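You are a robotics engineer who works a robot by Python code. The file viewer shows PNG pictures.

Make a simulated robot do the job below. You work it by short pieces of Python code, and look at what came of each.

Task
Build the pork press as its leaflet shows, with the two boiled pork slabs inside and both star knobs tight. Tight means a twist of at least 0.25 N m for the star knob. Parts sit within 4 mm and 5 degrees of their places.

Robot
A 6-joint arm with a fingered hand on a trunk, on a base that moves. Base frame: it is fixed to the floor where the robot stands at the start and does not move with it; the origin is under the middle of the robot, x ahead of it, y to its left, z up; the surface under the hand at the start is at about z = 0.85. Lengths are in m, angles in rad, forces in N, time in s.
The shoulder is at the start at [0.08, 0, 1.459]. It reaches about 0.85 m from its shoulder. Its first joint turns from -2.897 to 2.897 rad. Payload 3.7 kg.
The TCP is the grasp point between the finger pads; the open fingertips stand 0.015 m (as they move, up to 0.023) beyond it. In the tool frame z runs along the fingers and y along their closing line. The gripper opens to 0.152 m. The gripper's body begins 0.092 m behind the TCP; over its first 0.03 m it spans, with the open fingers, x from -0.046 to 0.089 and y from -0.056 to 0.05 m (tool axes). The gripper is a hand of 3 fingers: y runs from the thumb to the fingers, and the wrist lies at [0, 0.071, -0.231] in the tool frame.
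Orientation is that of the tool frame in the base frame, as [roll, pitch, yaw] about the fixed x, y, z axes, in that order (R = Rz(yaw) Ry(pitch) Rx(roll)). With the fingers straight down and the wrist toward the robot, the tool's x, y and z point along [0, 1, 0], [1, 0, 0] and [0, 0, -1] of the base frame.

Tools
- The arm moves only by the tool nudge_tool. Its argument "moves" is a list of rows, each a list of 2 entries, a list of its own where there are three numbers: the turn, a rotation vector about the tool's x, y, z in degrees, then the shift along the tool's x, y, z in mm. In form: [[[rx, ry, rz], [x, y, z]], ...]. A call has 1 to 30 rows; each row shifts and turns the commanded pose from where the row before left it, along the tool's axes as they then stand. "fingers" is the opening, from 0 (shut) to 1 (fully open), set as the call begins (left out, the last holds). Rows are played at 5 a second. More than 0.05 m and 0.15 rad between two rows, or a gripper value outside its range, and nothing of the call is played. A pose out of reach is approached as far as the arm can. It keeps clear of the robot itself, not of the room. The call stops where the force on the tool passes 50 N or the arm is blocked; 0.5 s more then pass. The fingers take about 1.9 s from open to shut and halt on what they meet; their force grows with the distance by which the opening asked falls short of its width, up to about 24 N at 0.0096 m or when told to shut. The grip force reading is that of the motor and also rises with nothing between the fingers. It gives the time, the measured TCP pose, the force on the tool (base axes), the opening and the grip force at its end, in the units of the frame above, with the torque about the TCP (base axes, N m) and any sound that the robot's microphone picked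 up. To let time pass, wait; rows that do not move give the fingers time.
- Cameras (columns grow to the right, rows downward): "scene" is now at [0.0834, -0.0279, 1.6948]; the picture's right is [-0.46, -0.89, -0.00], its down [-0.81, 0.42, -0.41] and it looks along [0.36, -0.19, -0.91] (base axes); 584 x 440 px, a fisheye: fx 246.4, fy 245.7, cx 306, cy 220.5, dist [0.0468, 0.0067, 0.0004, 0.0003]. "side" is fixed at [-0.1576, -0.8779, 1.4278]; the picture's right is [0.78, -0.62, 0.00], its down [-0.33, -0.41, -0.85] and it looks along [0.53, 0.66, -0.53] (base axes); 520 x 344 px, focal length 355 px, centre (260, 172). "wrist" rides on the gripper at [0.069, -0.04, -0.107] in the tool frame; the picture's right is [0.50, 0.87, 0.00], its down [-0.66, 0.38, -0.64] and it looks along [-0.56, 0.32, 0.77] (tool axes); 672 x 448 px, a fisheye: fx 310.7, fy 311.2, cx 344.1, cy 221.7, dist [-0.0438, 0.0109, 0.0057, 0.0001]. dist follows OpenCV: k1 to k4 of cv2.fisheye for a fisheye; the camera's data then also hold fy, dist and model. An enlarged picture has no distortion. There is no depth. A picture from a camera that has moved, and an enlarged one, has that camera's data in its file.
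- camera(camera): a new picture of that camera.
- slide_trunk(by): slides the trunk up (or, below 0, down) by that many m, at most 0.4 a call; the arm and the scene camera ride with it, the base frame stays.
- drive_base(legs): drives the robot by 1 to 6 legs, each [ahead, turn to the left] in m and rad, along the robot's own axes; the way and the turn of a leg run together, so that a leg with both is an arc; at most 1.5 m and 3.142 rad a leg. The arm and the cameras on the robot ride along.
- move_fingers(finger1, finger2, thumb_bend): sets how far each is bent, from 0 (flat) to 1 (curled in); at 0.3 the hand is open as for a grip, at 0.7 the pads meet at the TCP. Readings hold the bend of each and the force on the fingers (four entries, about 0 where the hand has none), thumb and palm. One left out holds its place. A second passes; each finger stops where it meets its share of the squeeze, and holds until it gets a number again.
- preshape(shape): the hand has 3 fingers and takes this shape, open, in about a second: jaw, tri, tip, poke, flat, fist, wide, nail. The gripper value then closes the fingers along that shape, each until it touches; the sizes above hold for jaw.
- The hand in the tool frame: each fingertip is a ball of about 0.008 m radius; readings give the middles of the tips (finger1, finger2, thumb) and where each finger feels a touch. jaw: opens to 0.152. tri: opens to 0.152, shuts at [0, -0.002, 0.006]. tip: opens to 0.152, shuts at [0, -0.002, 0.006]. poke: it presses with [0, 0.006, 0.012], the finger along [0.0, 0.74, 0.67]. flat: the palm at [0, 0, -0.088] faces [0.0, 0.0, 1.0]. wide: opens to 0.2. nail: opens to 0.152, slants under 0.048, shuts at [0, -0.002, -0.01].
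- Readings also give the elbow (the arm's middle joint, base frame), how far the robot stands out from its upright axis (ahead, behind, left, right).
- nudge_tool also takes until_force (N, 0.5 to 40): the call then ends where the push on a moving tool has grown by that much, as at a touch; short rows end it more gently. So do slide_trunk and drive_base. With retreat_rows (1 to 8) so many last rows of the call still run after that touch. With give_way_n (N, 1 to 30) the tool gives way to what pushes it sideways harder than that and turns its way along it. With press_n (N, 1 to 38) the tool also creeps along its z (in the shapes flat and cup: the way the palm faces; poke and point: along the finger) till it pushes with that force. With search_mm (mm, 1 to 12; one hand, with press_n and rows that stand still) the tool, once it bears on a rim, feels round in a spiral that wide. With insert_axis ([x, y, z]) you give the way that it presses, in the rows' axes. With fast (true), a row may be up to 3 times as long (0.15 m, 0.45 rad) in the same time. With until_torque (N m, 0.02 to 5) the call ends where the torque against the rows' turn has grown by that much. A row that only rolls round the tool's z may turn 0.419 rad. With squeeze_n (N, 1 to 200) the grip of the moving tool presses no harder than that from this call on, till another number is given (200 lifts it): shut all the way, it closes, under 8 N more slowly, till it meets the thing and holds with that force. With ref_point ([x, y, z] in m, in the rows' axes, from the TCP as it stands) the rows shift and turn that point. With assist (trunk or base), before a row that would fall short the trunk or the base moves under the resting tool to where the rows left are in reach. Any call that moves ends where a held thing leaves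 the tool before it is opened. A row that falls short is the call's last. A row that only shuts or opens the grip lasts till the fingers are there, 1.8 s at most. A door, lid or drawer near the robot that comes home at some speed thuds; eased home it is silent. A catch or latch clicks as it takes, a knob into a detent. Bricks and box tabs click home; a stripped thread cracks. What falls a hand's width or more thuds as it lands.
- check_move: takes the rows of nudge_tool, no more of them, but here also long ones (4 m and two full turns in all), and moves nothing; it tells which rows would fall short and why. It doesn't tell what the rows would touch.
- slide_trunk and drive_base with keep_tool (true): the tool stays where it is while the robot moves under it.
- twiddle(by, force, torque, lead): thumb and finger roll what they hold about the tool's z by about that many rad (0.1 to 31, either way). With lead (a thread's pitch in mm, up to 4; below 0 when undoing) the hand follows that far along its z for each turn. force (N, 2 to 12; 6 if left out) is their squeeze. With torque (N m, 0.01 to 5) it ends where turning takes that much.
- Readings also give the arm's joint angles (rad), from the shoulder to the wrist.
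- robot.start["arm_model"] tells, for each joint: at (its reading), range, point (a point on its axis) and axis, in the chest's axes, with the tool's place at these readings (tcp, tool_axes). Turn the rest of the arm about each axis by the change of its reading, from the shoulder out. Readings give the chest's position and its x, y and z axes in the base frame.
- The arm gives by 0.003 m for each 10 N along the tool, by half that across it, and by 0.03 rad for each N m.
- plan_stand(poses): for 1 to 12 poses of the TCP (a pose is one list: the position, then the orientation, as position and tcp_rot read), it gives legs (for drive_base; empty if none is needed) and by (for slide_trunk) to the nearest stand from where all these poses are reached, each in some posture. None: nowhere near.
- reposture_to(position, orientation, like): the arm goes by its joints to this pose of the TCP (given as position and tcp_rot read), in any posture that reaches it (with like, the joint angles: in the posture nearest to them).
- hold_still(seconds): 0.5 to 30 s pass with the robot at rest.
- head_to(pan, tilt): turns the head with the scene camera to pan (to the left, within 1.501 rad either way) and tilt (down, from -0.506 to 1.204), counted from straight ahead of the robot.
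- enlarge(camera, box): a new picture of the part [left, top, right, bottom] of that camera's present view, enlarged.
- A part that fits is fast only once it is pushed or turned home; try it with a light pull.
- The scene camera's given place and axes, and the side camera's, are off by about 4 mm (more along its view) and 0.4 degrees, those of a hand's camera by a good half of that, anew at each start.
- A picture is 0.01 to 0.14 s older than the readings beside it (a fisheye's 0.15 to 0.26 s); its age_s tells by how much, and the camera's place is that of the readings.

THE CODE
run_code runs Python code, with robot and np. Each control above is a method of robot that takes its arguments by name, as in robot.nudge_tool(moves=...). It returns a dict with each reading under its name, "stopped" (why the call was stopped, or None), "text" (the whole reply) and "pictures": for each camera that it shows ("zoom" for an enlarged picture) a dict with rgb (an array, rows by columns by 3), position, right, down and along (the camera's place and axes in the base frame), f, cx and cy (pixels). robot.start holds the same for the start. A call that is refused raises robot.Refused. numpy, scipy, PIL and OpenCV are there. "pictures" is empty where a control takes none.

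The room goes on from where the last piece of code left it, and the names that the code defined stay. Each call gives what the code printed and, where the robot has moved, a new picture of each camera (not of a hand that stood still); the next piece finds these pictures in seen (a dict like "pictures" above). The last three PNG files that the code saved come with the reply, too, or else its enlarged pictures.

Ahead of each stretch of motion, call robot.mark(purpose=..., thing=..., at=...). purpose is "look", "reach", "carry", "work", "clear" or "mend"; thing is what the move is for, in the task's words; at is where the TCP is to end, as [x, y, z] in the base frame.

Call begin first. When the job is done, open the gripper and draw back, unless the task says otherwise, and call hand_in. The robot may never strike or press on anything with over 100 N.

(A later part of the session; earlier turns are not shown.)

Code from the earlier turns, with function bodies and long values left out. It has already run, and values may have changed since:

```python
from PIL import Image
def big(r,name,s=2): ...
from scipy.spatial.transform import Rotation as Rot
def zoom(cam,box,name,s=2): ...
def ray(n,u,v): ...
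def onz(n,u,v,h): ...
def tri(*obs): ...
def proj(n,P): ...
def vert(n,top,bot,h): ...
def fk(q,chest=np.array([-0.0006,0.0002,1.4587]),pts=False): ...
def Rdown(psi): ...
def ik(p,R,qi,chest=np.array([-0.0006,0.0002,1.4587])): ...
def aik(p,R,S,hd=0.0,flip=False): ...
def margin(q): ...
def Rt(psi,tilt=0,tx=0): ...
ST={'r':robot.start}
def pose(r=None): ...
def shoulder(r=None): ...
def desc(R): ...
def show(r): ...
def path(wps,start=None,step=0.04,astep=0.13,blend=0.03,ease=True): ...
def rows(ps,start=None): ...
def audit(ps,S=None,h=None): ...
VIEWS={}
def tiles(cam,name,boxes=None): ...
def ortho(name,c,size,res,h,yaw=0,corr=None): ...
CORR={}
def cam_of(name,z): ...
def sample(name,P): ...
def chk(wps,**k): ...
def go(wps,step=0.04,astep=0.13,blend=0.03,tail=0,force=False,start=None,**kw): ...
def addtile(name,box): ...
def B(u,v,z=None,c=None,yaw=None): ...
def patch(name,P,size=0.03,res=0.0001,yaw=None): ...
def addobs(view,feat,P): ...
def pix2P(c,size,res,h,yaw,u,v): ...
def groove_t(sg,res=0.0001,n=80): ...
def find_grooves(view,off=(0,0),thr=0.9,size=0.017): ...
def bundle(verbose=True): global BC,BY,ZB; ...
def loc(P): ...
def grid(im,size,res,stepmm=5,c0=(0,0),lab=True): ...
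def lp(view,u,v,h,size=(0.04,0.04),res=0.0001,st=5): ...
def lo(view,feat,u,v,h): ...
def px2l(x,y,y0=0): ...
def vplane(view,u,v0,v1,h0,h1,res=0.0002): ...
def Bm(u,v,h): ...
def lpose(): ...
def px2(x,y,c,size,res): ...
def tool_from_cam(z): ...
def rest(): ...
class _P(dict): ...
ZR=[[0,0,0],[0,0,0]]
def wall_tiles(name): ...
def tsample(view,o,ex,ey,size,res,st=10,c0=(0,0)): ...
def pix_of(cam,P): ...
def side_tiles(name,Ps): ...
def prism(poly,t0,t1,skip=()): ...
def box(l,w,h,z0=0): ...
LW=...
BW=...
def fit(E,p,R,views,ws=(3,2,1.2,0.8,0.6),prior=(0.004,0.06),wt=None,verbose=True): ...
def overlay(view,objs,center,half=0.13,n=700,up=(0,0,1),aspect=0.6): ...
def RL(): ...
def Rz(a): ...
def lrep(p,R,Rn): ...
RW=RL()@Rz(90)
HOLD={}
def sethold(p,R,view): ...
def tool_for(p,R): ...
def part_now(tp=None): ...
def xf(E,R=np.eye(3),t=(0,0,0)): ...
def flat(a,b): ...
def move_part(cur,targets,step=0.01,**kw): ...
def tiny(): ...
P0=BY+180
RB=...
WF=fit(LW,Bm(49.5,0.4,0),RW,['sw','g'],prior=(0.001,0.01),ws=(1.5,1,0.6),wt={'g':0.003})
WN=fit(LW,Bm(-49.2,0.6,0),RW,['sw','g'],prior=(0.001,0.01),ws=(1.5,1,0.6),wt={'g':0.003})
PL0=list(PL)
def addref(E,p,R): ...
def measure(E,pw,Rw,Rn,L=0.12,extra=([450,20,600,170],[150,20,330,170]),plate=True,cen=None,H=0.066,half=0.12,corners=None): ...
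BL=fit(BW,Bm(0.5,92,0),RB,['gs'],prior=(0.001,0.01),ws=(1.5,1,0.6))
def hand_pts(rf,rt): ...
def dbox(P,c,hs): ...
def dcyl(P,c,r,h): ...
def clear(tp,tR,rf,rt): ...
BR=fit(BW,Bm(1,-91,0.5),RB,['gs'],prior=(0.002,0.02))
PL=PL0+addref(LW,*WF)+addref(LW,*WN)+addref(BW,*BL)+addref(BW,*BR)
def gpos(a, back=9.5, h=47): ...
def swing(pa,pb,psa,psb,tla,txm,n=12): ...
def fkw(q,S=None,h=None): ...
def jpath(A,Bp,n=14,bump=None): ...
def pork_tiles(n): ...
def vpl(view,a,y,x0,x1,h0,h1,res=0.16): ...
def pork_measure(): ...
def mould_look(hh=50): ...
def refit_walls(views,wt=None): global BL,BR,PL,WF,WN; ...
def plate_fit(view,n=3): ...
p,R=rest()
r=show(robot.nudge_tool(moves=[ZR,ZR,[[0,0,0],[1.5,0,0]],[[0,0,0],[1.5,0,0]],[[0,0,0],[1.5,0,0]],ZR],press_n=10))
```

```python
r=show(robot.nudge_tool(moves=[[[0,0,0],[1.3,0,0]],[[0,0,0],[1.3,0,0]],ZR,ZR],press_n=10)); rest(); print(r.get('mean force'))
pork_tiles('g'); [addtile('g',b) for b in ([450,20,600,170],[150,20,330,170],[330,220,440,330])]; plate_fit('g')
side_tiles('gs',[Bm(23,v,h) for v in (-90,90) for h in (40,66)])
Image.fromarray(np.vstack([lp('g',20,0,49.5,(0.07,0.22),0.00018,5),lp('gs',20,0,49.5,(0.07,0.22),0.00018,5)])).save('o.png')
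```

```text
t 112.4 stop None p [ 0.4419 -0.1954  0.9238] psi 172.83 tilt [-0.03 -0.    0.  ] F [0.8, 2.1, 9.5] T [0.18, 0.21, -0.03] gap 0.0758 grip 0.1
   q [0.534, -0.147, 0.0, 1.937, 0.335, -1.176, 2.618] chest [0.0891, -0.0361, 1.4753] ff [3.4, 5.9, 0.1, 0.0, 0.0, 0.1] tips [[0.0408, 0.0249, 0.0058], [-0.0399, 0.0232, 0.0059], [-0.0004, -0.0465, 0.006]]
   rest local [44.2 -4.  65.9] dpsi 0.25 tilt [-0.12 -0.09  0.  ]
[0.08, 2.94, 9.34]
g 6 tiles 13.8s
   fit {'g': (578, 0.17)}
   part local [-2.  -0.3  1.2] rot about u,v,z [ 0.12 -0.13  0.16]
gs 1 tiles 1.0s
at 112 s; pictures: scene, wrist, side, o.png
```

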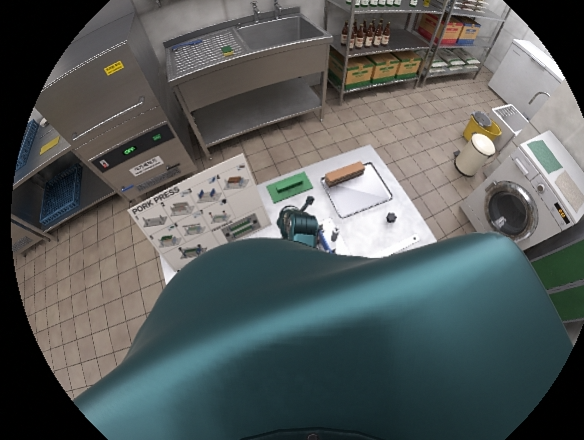

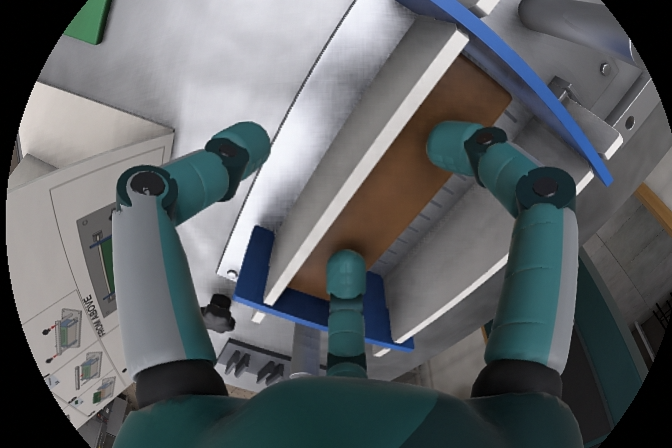

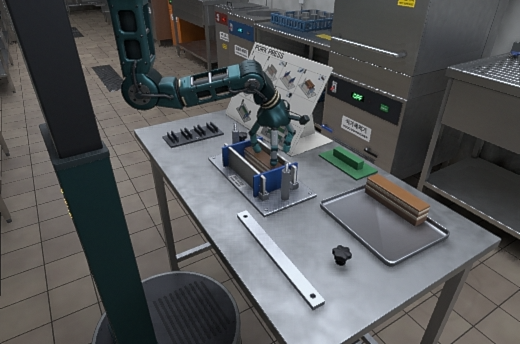

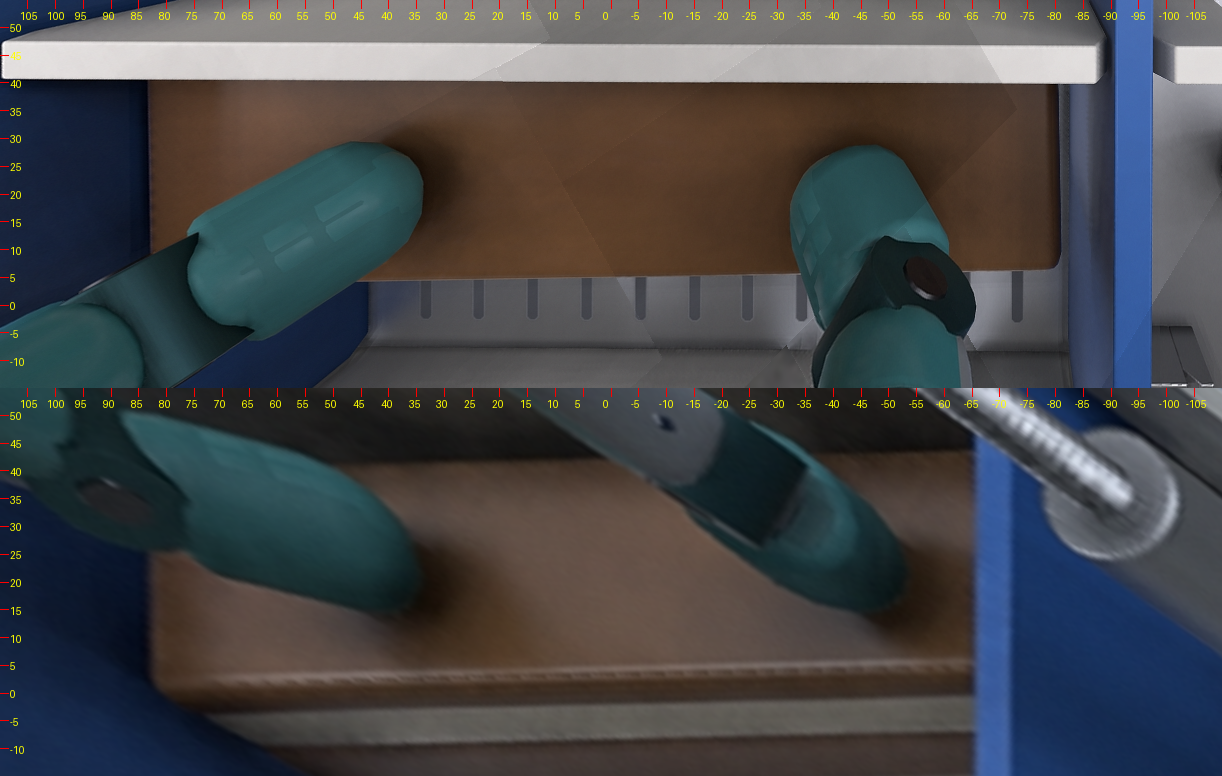

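```python
robot.mark(purpose='clear',thing='boiled pork slab',at=Bm(44,-4,120).tolist())
p,R=ST['rest']
r=go([(p+[0,0,0.04],R)],start=(p,R),step=0.03); p,R=rest()
pork_tiles('g'); [addtile('g',b) for b in ([450,20,600,170],[150,20,330,170],[330,220,440,330])]; plate_fit('g')
side_tiles('gs',[Bm(23,v,h) for v in (-90,90) for h in (40,66)])
Image.fromarray(np.vstack([lp('g',20,0,49.5,(0.07,0.22),0.00018,5),lp('gs',20,0,49.5,(0.07,0.22),0.00018,5)])).save('o2.png')
GB=Bm(216.5,-305,42); robot.mark(purpose='reach',thing='boiled pork slab',at=GB.tolist())
r=go([(Bm(70,-40,145),Rt(P0)),(Bm(216.5,-305,209),Rt(P0-0.3))],start=(p,R),step=0.045); rest()
tiles('wrist','g',[[x,y,x+130,y+130] for x,y in [(200,0),(300,0),(230,90),(330,60)]]); CORR.pop('@g',None)
Image.fromarray(lp('g',225,-305,45,(0.08,0.22),0.00018,5)).save('o.png')
```

```text
t 113.4 stop None p [ 0.4402 -0.1968  0.9605] psi 172.83 tilt [0.03 0.   0.  ] F [0.1, -0.1, 1.0] T [0.01, 0.03, 0.0] gap 0.075 grip 0.0
   q [0.538, -0.133, 0.0, 2.066, 0.321, -1.311, 2.662] chest [0.0905, -0.0372, 1.475] ff [0.0, 0.0, 0.1, 0.0, 0.0, 0.0] tips [[0.0392, 0.023, 0.0062], [-0.0399, 0.0232, 0.0059], [-0.0004, -0.0465, 0.006]]
   err mm [ 1.1 -1.  -2.9] deg [-0.11 -0.15 -0.09] rows 3
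   rest local [ 44.9  -5.3 102.7] dpsi 0.17 tilt [-0.1   0.05 -0.  ]
g 6 tiles 15.0s
   fit {'g': (609, 0.17)}
   part local [-0.5 -0.6  4.4] rot about u,v,z [-0.22 -0.12  0.1 ]
gs 1 tiles 1.4s
t 115.8 stop None p [ 0.5717 -0.5151  1.0647] psi 172.54 tilt [-0.03 -0.17  0.  ] F [-0.5, -0.2, -0.4] T [0.01, 0.03, 0.01] gap 0.0752 grip 0.0
   q [0.864, 1.004, 0.0, 0.606, 0.541, -1.15, 2.218] chest [0.0903, -0.037, 1.475] ff [0.0, 0.0, 0.1, 0.0, 0.1, 0.0] tips [[0.0392, 0.023, 0.0062], [-0.0399, 0.0232, 0.0059], [-0.0004, -0.0465, 0.006]]
   err mm [ 0.1  1.3 -1.8] deg [0.17 0.01 0.17] rows 10
   rest local [ 215.7 -304.   208.7] dpsi -0.19 tilt [-0.11 -0.16  0.  ]
g 4 tiles 10.0s
at 116 s; pictures: scene, wrist, side, o2.png, o.png
```

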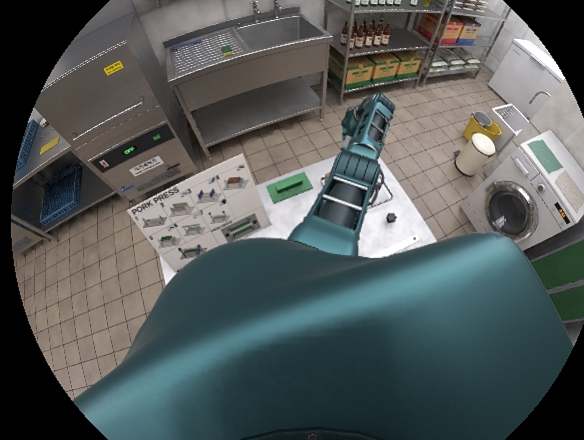

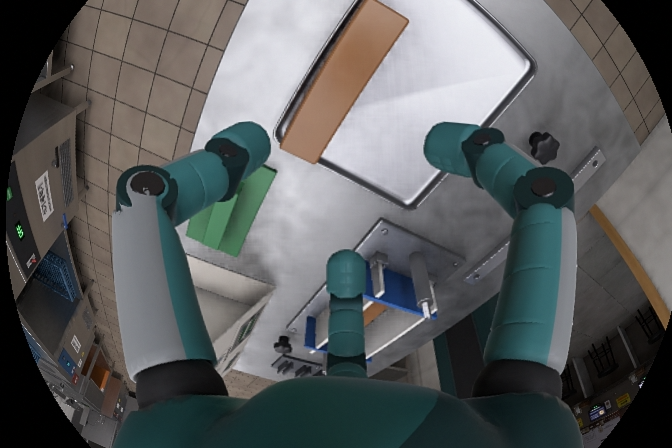

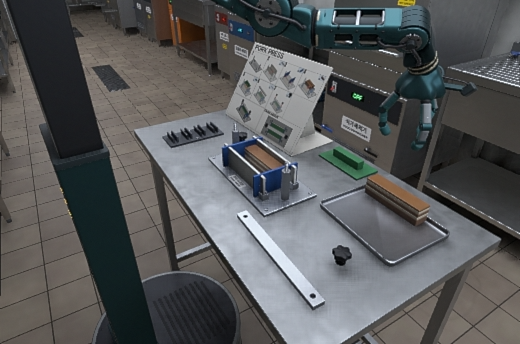

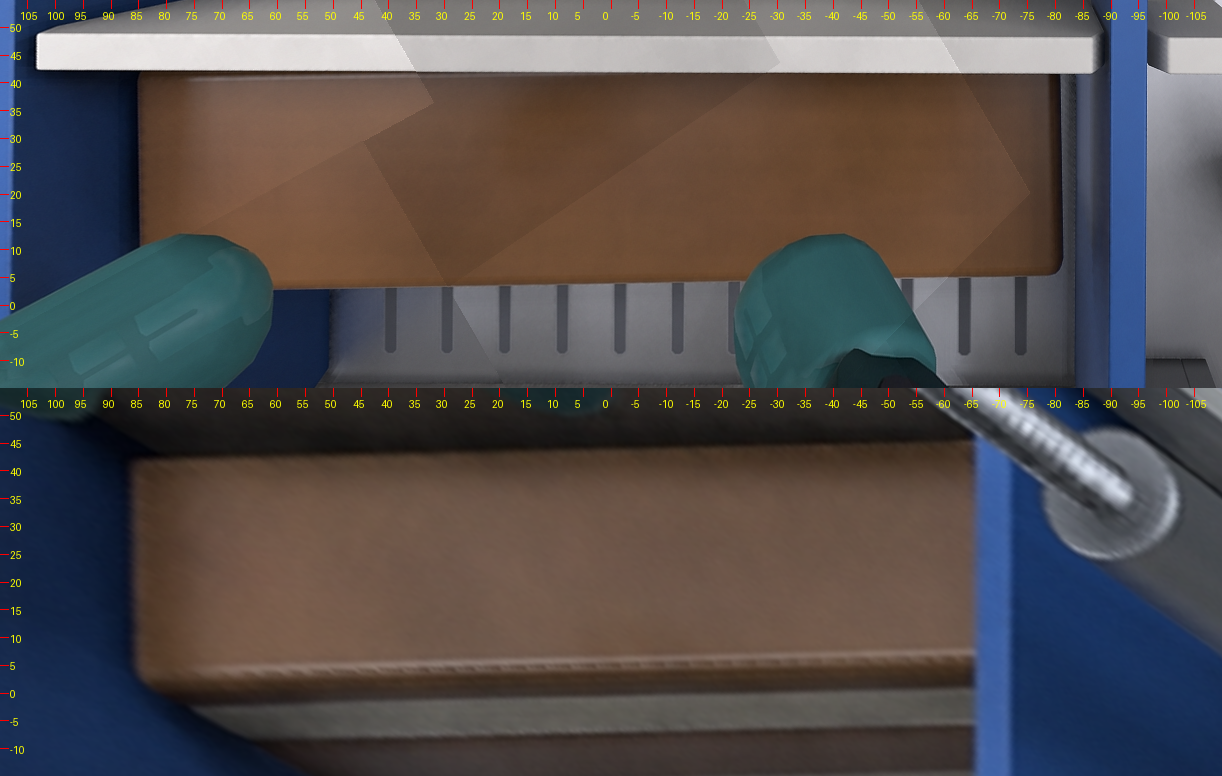

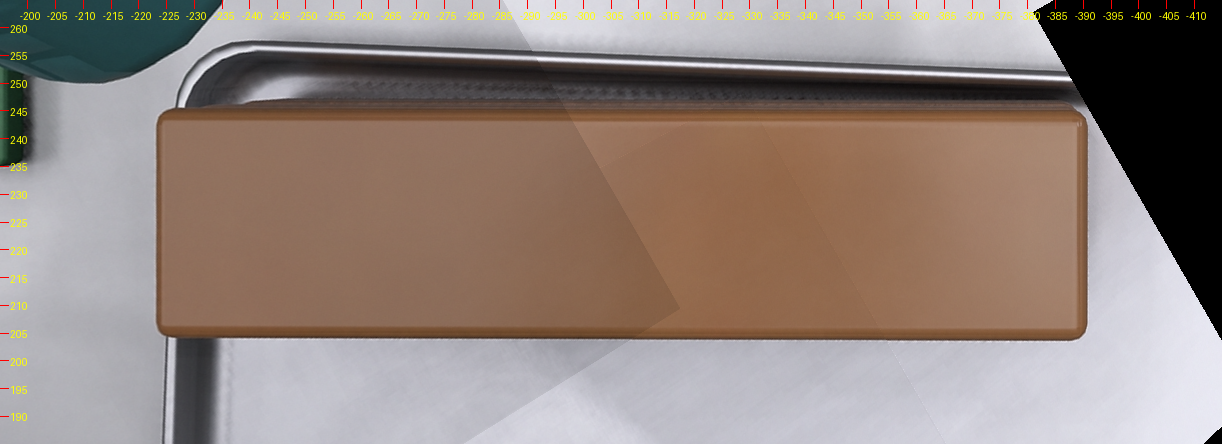

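```python
r=show(robot.slide_trunk(by=-0.166))
r=show(robot.nudge_tool(moves=[[[0,0,0],[2.8,0.5,0]],ZR,ZR,ZR,ZR,ZR],fingers=0.0,squeeze_n=12)); print(r.get('touch')); rest()
assert 0.045<r['finger_gap']<0.06 and min(r['finger forces'][0],r['finger forces'][1],r['finger forces'][4])>2
robot.mark(purpose='carry',thing='boiled pork slab',at=Bm(-32,0,84).tolist())
r=show(robot.slide_trunk(by=0.167)); tp,tR=rest()
pork_tiles('g'); CORR.pop('@g',None)
Image.fromarray(np.vstack([tsample('g',[0,-10,-3],[-1,0,0],[0,1,0],(200,70),0.16,10,(-10,0))])).save('o.png')
```

```text
t 118.2 stop None p [ 0.5719 -0.5154  0.8987] psi 172.54 tilt [ 0.03 -0.06 -0.  ] F [0.0, 0.5, -0.1] T [-0.01, -0.04, -0.01] gap 0.0752 grip 0.1
   q [0.864, 1.0, 0.0, 0.609, 0.541, -1.148, 2.217] chest [0.0909, -0.0358, 1.3084] ff [0.0, 0.1, 0.0, 0.0, 0.0, 0.0] tips [[0.0392, 0.023, 0.0062], [-0.0399, 0.0232, 0.0059], [-0.0004, -0.0465, 0.006]]
t 119.8 stop None p [ 0.5695 -0.5166  0.8985] psi 172.65 tilt [ 0.03 -0.06 -0.  ] F [-0.9, 0.4, 0.6] T [0.0, -0.01, 0.04] gap 0.0564 grip 12.4
   q [0.869, 1.011, 0.0, 0.585, 0.548, -1.138, 2.203] chest [0.0909, -0.0357, 1.3084] ff [0.4, 2.0, 0.1, 0.1, 1.7, 0.0] tips [[0.0319, 0.0185, 0.0056], [-0.0301, 0.0175, 0.0067], [-0.0001, -0.0392, 0.0058]]
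[[0.0322, 0.0112, 0.0057], [-0.0302, 0.0105, 0.0068], [0.0001, -0.0322, 0.0056]]
   rest local [ 215.3 -306.6   40.4] dpsi -0.21 tilt [ 0.07 -0.18 -0.  ]
Traceback (most recent call last):
  File "code73", line 4, in <module>
    assert 0.045<r['finger_gap']<0.06 and min(r['finger forces'][0],r['finger forces'][1],r['finger forces'][4])>2
           ^^^^^^^^^^^^^^^^^^^^^^^^^^^^^^^^^^^^^^^^^^^^^^^^^^^^^^^^^^^^^^^^^^^^^^^^^^^^^^^^^^^^^^^^^^^^^^^^^^^^^^^
AssertionError
at 120 s; pictures: scene, wrist, side
```

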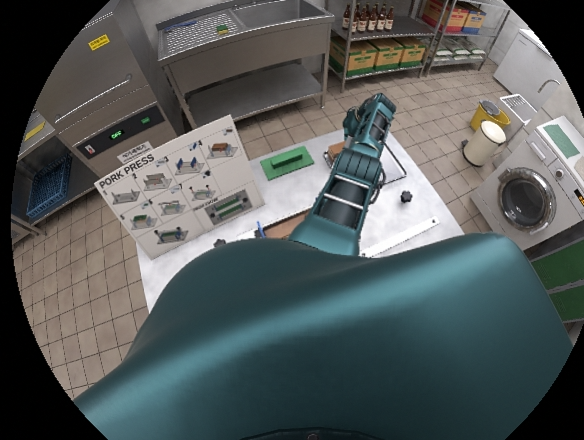

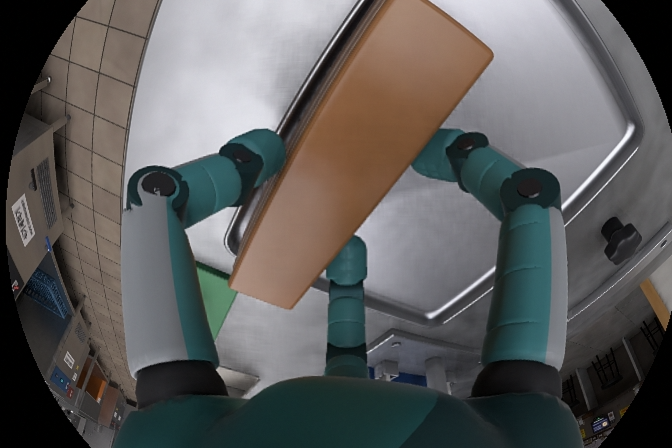

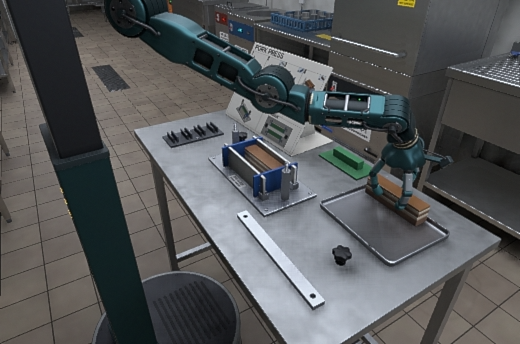

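```python
r=show(robot.hold_still(seconds=0.5)); print(r.get('touch'),r['bend'],r.get('mean force'))
```

```text
t 120.3 stop None p [ 0.5697 -0.5169  0.898 ] psi 172.54 tilt [ 0.03 -0.06 -0.  ] F [-0.8, 0.7, -0.2] T [-0.02, -0.02, -0.01] gap 0.0526 grip 12.0
   q [0.869, 1.009, 0.0, 0.585, 0.548, -1.136, 2.203] chest [0.0911, -0.0359, 1.3084] ff [5.6, 7.4, 0.0, 0.0, 12.3, 0.0] tips [[0.0252, 0.0145, 0.0032], [-0.0238, 0.0142, 0.0044], [0.0009, -0.0372, 0.0059]]
[[0.0247, 0.0088, 0.0044], [-0.0241, 0.008, 0.005], [0.0001, -0.032, 0.007]] [0.6, 0.6, 0.54] [-0.83, 0.44, -0.32]
at 120 s; pictures: scene, wrist, side
```

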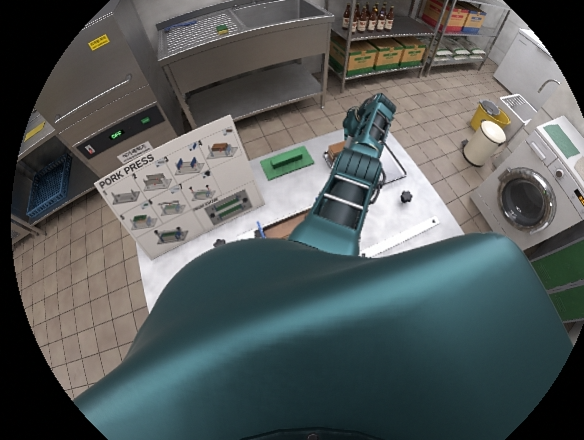

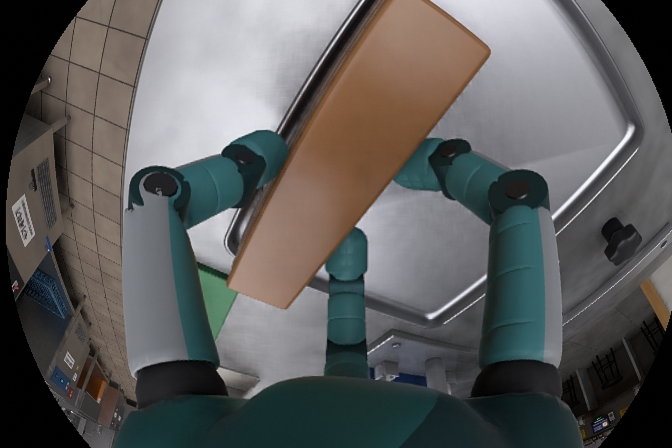

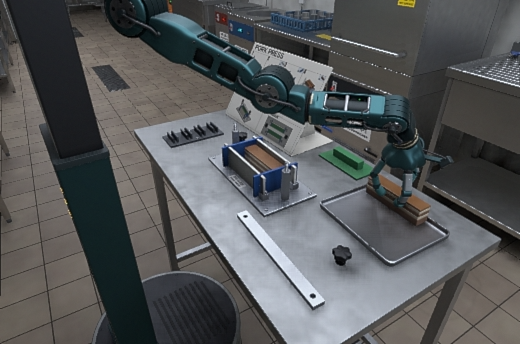

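```python
robot.mark(purpose='carry',thing='boiled pork slab',at=Bm(-32,0,84).tolist())
r=show(robot.slide_trunk(by=0.167)); tp,tR=rest()
pork_tiles('g'); CORR.pop('@g',None)
side_tiles('gs',[tp+[0,y,z] for y in (-.09,.09) for z in (-0.05,.02)])
Image.fromarray(np.vstack([tsample('g',[0,-10,-3],[-1,0,0],[0,1,0],(200,70),0.16,10,(-10,0))])).save('o.png')
```

```text
t 123.1 stop None p [ 0.5713 -0.5174  1.0639] psi 172.54 tilt [-0.03 -0.06  0.  ] F [-0.3, 0.0, -2.3] T [0.0, 0.04, -0.03] gap 0.052 grip 12.2
   q [0.869, 1.011, 0.0, 0.59, 0.545, -1.143, 2.208] chest [0.0908, -0.0378, 1.4728] ff [4.8, 7.1, 0.1, 0.0, 12.1, 0.1] tips [[0.0252, 0.0145, 0.0032], [-0.0238, 0.0142, 0.0044], [0.0009, -0.0372, 0.0059]]
   rest local [ 215.6 -307.4  207.6] dpsi -0.28 tilt [-0.   -0.15  0.  ]
g 6 tiles 16.7s
gs 4 tiles 4.6s
at 123 s; pictures: scene, wrist, side, o.png
```

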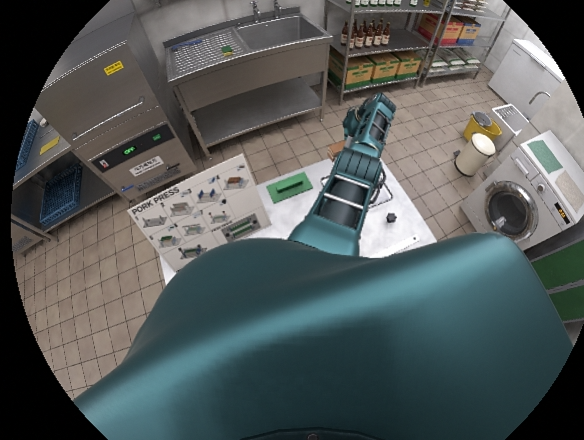

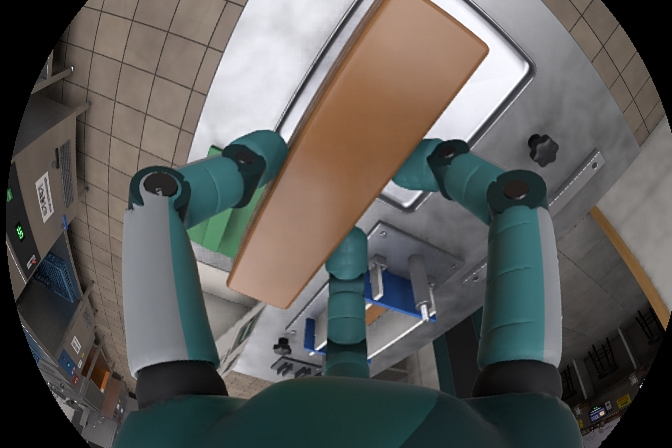

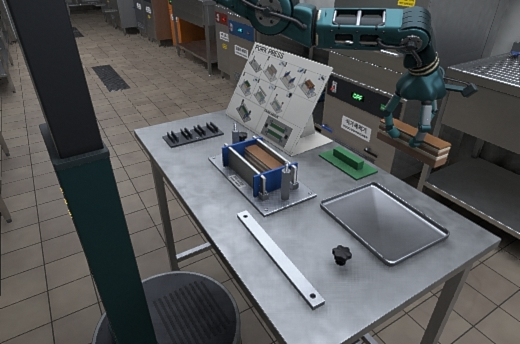

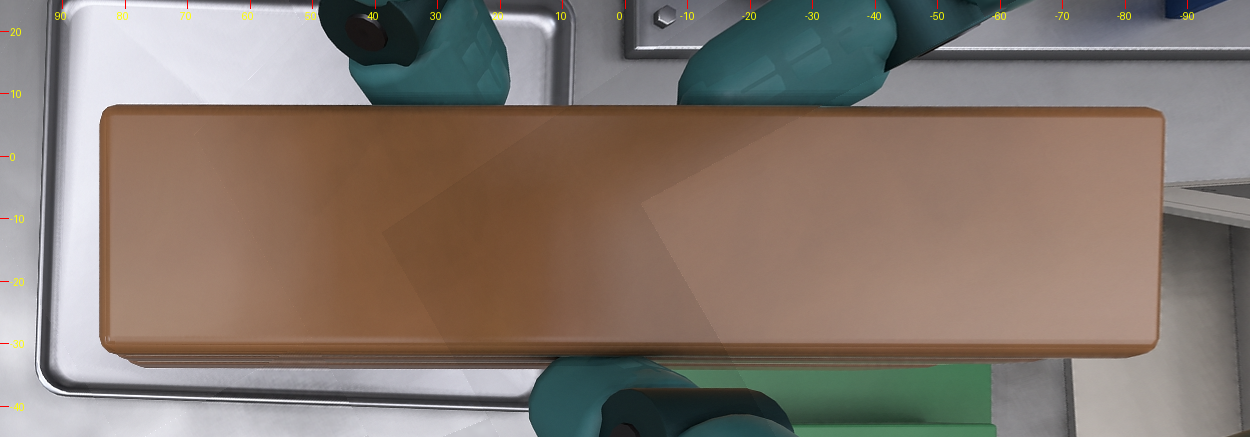

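```python
HOLD['p']=np.array([0.4,-12.5,46])/1000; HOLD['R']=Rz(0.15)@np.diag([-1.,1,-1])
wp=[tool_for(Bm(70,-110,138),RW),tool_for(Bm(-15,-2,112),RW),tool_for(Bm(-22.3,0,73),RW)]
r=go(wp,blend=0.02,start=ST['rest']); pw,Rw=part_now(); lrep(pw,Rw,RW)
pw,Rw=pork_measure()
```

```text
t 126.0 stop None p [ 0.3631 -0.182   0.9735] psi 172.88 tilt [0.21 0.29 0.  ] F [-0.1, 0.0, -3.9] T [0.03, 0.02, -0.01] gap 0.0519 grip 12.2
   q [0.724, -0.333, 0.0, 2.286, 0.424, -1.388, 2.501] chest [0.0908, -0.0376, 1.4729] ff [4.9, 7.7, 0.0, 0.0, 12.5, 0.0] tips [[0.0252, 0.0145, 0.0032], [-0.0238, 0.0142, 0.0044], [0.0009, -0.0372, 0.0059]]
   err mm [ 1.8 -0.6 -3. ] deg [-0.31 -0.17  0.07] rows 12
   rest local [-33.2   0.5 116.6] dpsi 0.22 tilt [0.04 0.08 0.  ]
   part local [-20.7   0.1  70.6] rot about u,v,z [-0.08 -0.04  0.07]
g 6 tiles 14.0s
   fit {'g': (344, 0.13)}
   part local [-1.2  1.1  0.8] rot about u,v,z [0.42 0.45 0.06]
   part local [-20.   -0.4  69.6] rot about u,v,z [-0.5  -0.48  0.  ]
gs 2 tiles 2.2s
at 126 s; pictures: scene, wrist, side, o.png
```

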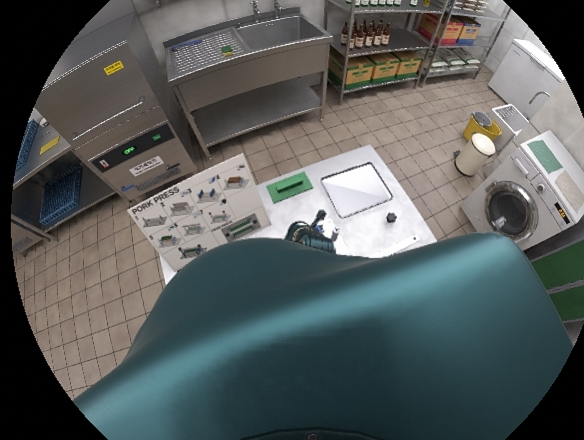

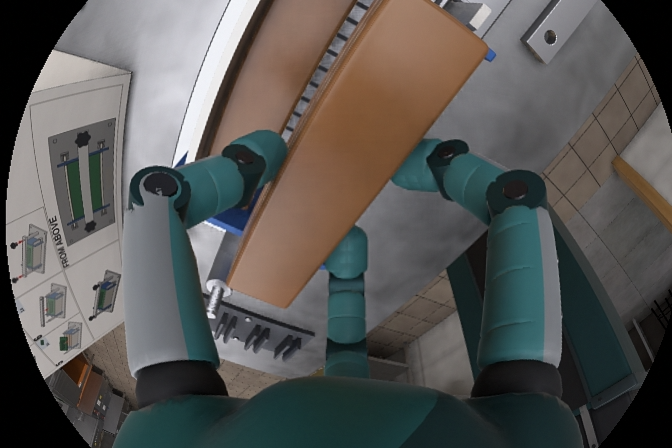

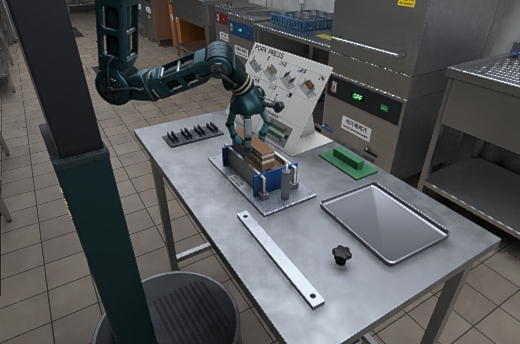

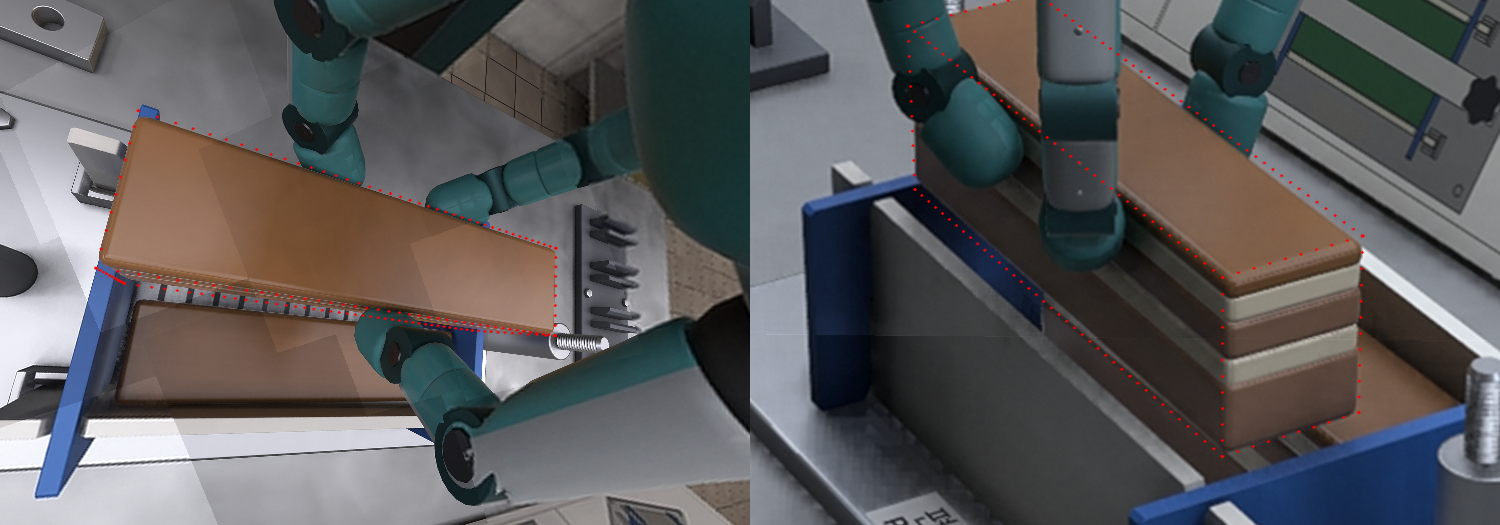

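```python
pw,Rw=(Bm(-20.2,-0.3,70),RW)
r=move_part((pw,Rw),[(Bm(-22.2,-0.6,64),RW),(Bm(-22.2,-0.6,36.5),RW)],step=0.012,astep=0.05,until_force=4)
pw,Rw=part_now(); lrep(pw,Rw,RW)
pw,Rw=pork_measure(); print(r['bend'],r.get('touch'))
```

```text
t 127.8 stop None p [ 0.3602 -0.1813  0.9394] psi 172.77 tilt [0.21 0.17 0.  ] F [-0.3, 1.1, -1.2] T [0.09, 0.09, 0.0] gap 0.0519 grip 11.7
   q [0.735, -0.361, 0.0, 2.175, 0.445, -1.271, 2.433] chest [0.0896, -0.0362, 1.4727] ff [4.8, 9.9, 0.1, 0.0, 12.7, 0.0] tips [[0.0252, 0.0145, 0.0032], [-0.0228, 0.0135, 0.0056], [0.0009, -0.0372, 0.0059]]
   err mm [-0.7  0.3 -1.2] deg [-0.11 -0.16 -0.12] rows 4
   rest local [-37.2  -0.3  82.9] dpsi 0.14 tilt [0.02 0.15 0.  ]
   part local [-24.7  -0.8  36.9] rot about u,v,z [-0.15 -0.02 -0.01]
g 6 tiles 14.0s
   fit {'g': (369, 0.12)}
   part local [-1.3 -0.5  0.8] rot about u,v,z [ 0.22  0.28 -0.04]
   part local [-23.5  -0.1  36. ] rot about u,v,z [-0.37 -0.3   0.03]
gs 2 tiles 2.3s
[0.6, 0.61, 0.54] [[0.0246, 0.0086, 0.0053], [-0.0229, 0.0089, 0.0072], [0.0003, -0.0321, 0.0058]]
at 128 s; pictures: scene, wrist, side, o.png
```

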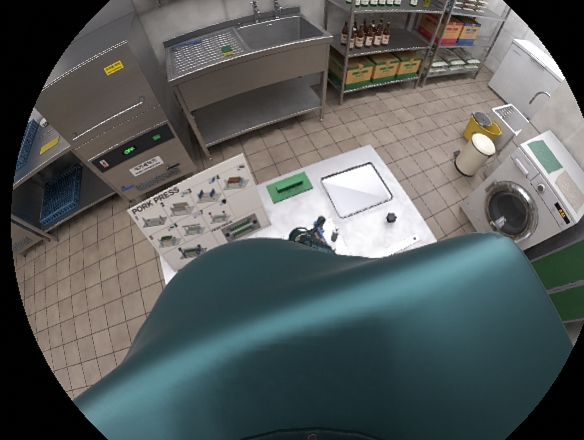

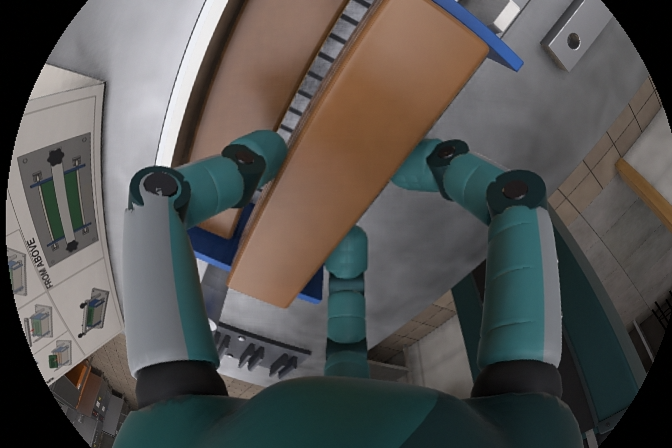

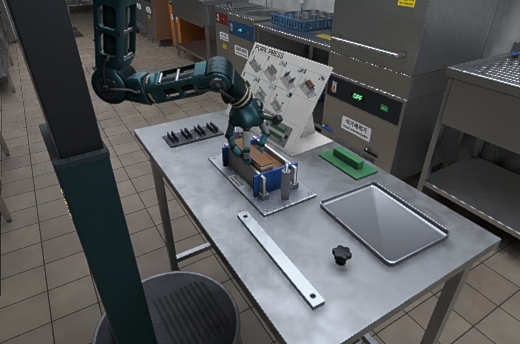

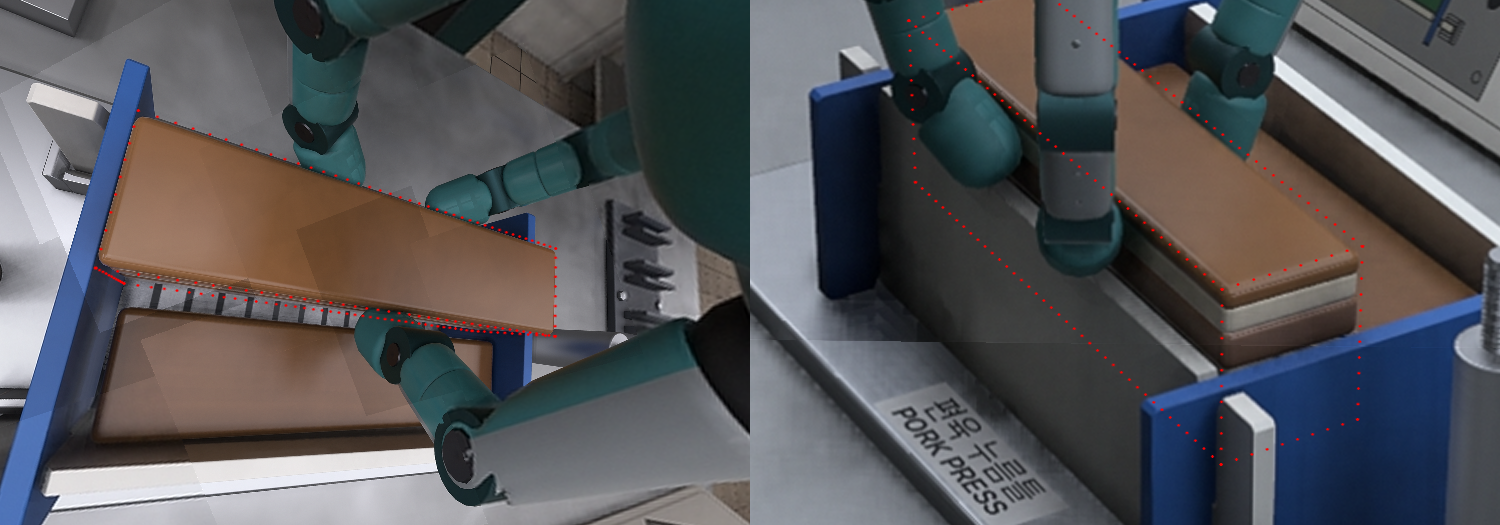

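```python
robot.mark(purpose='clear',thing='boiled pork slab',at=Bm(-36,0,140).tolist())
r=show(robot.move_fingers(thumb_bend=0.48)); rest()
pork_tiles('g'); [addtile('g',b) for b in ([450,20,600,170],[150,20,330,170],[330,220,440,330])]; plate_fit('g')
Image.fromarray(lp('g',0,0,49.5,(0.12,0.22),0.00018,5)).save('o.png')
```

```text
t 128.8 stop None p [ 0.3605 -0.1817  0.9398] psi 172.88 tilt [0.26 0.29 0.  ] F [-0.6, -0.4, 0.2] T [0.02, 0.02, -0.02] gap 0.0495 grip 0.0
   q [0.735, -0.36, 0.0, 2.176, 0.445, -1.269, 2.433] chest [0.0894, -0.0361, 1.4727] ff [0.0, 0.0, 0.0, 0.0, 0.1, 0.0] tips [[0.019, 0.0115, 0.0022], [-0.0177, 0.0097, 0.0027], [0.0005, -0.0515, 0.0056]]
   rest local [-36.   -0.5  84.6] dpsi 0.16 tilt [0.13 0.2  0.  ]
g 6 tiles 14.8s
   fit {'g': (413, 0.15)}
   part local [-0.5 -0.8  2.1] rot about u,v,z [-0.05  0.57 -0.17]
at 129 s; pictures: scene, wrist, side, o.png
```

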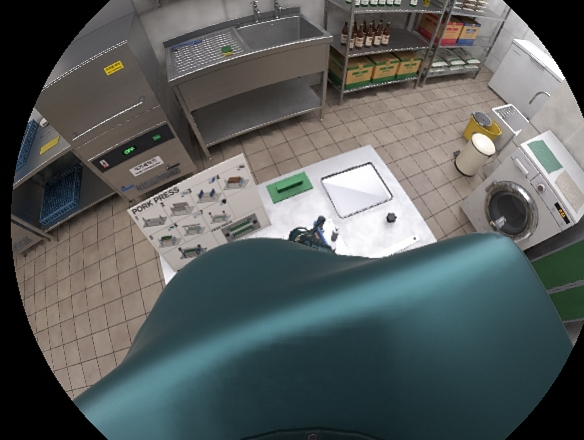

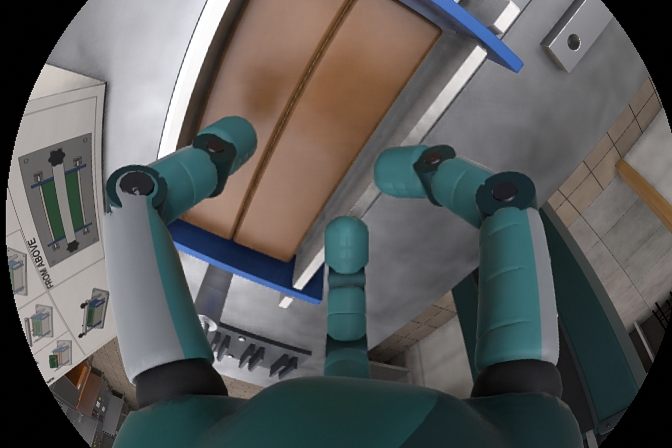

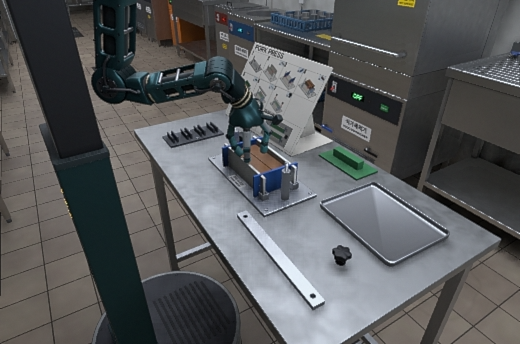

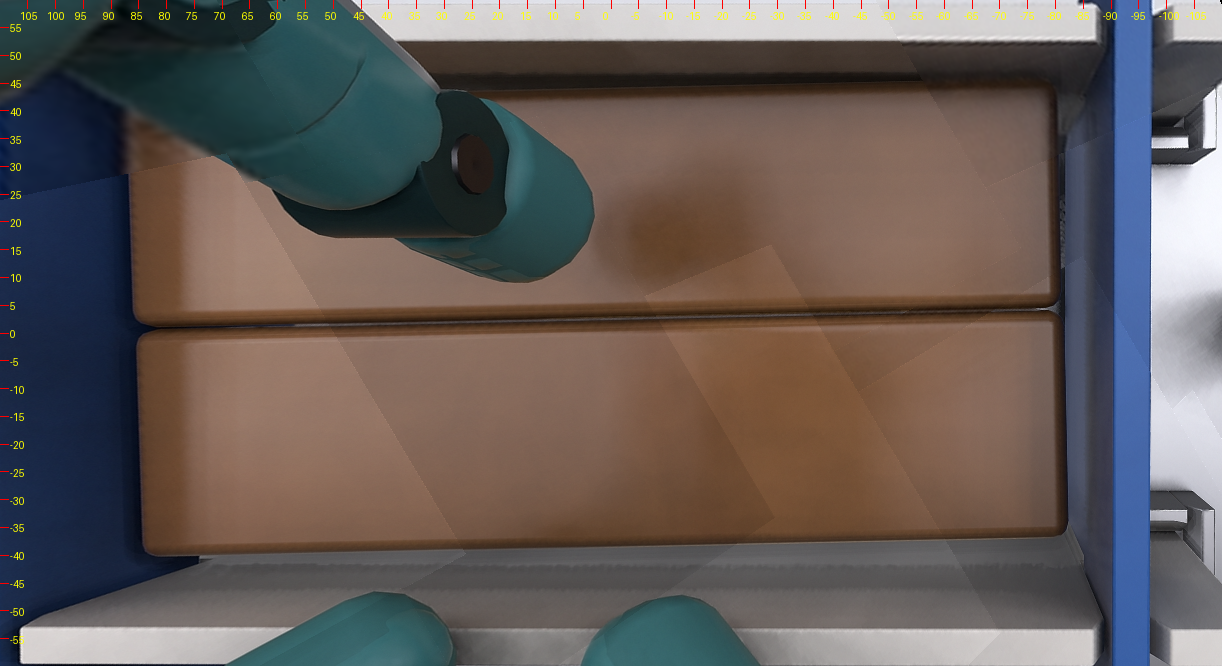

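```python
z=zoom('scene',[220,168,252,196],'lf',2)
uv=pix_of('wrist',np.array([[0.66,-0.10,1.0]])); print(uv)
```

```text
lf (584, 584, 3) 2178.6 933.7 646.5
[[-79.6528 219.6578]]
at 129 s; pictures: lf.png
```

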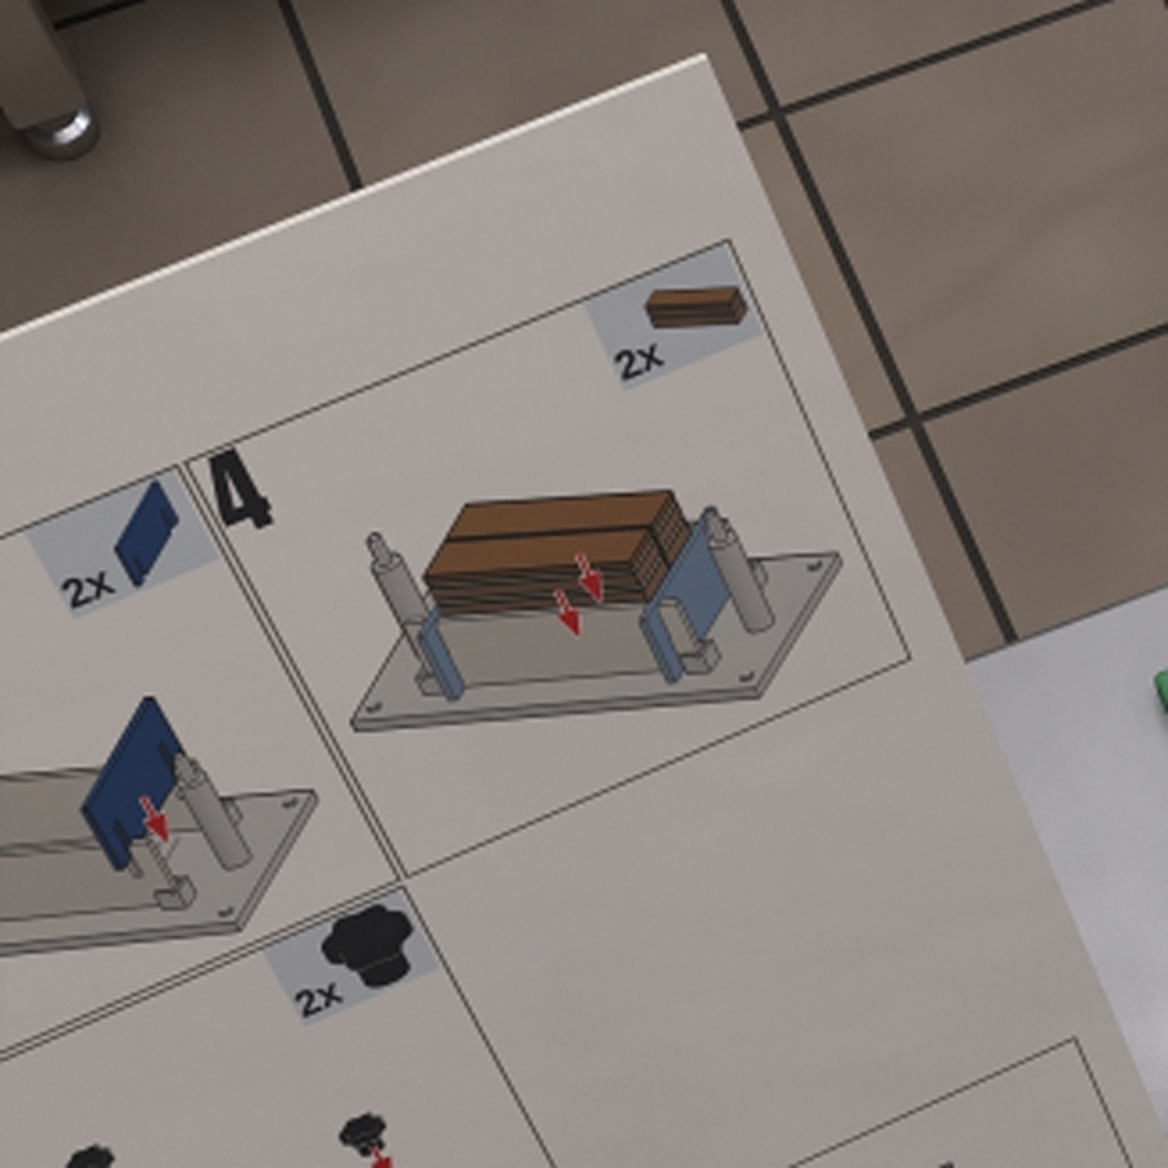

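```python
robot.mark(purpose='mend',thing='boiled pork slab',at=Bm(-42,3,66).tolist())
p,R=ST['rest']
r=go([(Bm(-41.5,4,84),R),(Bm(-41.5,4,82),R),(Bm(-41.5,4,72),R)],start=(p,R),step=0.005,blend=0.002,fingers=0.58,until_force=5); p,R=rest()
r=go([(p+[0,0,-0.010],R)],start=(p,R),step=0.003,until_force=4); p,R=rest(); print(r.get('touch'))
```

```text
t 130.1 stop None p [ 0.3551 -0.1763  0.9284] psi 172.88 tilt [0.21 0.17 0.  ] F [-0.7, 0.5, 0.2] T [0.0, 0.03, -0.03] gap 0.0883 grip 0.1
   q [0.74, -0.386, 0.0, 2.145, 0.456, -1.222, 2.403] chest [0.0894, -0.0361, 1.4726] ff [0.0, 0.1, 0.0, 0.1, 0.1, 0.0] tips [[0.046, 0.0268, 0.0063], [-0.0465, 0.0258, 0.006], [-0.0001, -0.0518, 0.0065]]
   err mm [-0.1  0.7 -1.1] deg [ 0.02 -0.08  0.05] rows 5
   rest local [-43.5   4.9  70.7] dpsi 0.20 tilt [0.16 0.06 0.  ]
t 131.6 stop stopped in row 5: the force on the tool changed by as much as was asked; the commanded pose now lies on the row's line, as far along as the tool got p [ 0.3546 -0.1758  0.9246] psi 172.94 tilt [0.26 0.23 0.  ] F [-1.5, -0.3, 1.3] T [0.02, -0.07, 0.02] gap 0.0884 grip 0.0
   q [0.74, -0.389, 0.0, 2.128, 0.461, -1.201, 2.393] chest [0.0891, -0.0359, 1.4726] ff [0.0, 0.1, 0.0, 0.0, 1.3, 0.0] tips [[0.046, 0.0268, 0.0063], [-0.0465, 0.0258, 0.006], [-0.0001, -0.0518, 0.0065]]
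   err mm [1.3 0.  6.4] deg [-0.18 -0.08  0.07] rows 5
   rest local [-43.7   5.   66.9] dpsi 0.21 tilt [0.31 0.1  0.  ]
[None, None, [-0.0009, -0.0564, 0.0139]]
at 132 s; pictures: scene, wrist, side
```

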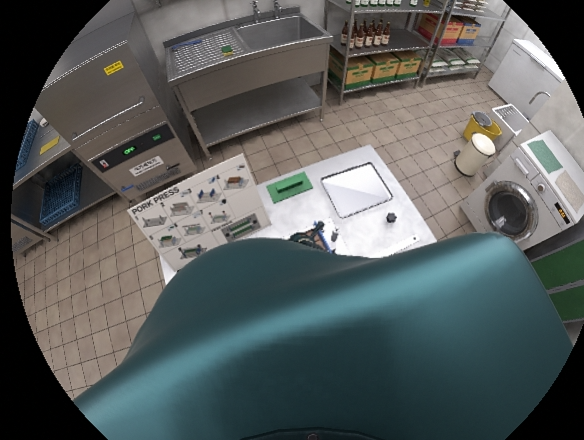

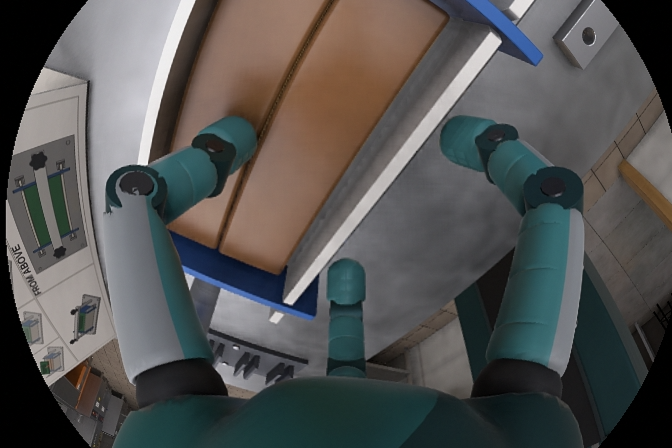

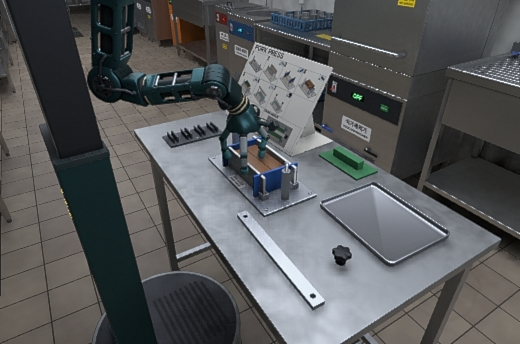

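```python
def mould_look(hh=49.5):
    pork_tiles('g'); [addtile('g',b) for b in ([450,20,600,170],[150,20,330,170],[330,220,440,330],[130,160,260,290])]; plate_fit('g')
    Image.fromarray(lp('g',0,0,hh,(0.12,0.22),0.00018,5)).save('o.png')
r=show(robot.nudge_tool(moves=[ZR,ZR]+[[[0,0,0],[1.25,1.25,0]]]*4+[ZR],press_n=16)); rest(); print(r.get('mean force'),r.get('touch'))
mould_look()
```

```text
t 133.5 stop None p [ 0.3531 -0.1795  0.9192] psi 173.24 tilt [2.15 0.23 0.  ] F [0.6, 3.7, 15.0] T [-0.04, -0.93, 0.24] gap 0.0902 grip 0.0
   q [0.796, -0.396, 0.0, 2.107, 0.524, -1.182, 2.309] chest [0.0887, -0.0346, 1.4734] ff [0.1, 0.0, 0.1, 0.0, 15.3, 0.0] tips [[0.046, 0.0268, 0.0063], [-0.0465, 0.0258, 0.006], [0.0003, -0.0538, 0.0061]]
   rest local [-43.7   0.6  61.8] dpsi 0.50 tilt [2.1  0.15 0.  ]
None [None, None, [-0.0012, -0.0588, 0.0138]]
g 6 tiles 11.6s
   fit {'g': (432, 0.13)}
   part local [-0.3 -0.3  0.4] rot about u,v,z [ 0.13  0.81 -0.28]
at 133 s; pictures: scene, wrist, side, o.png
```

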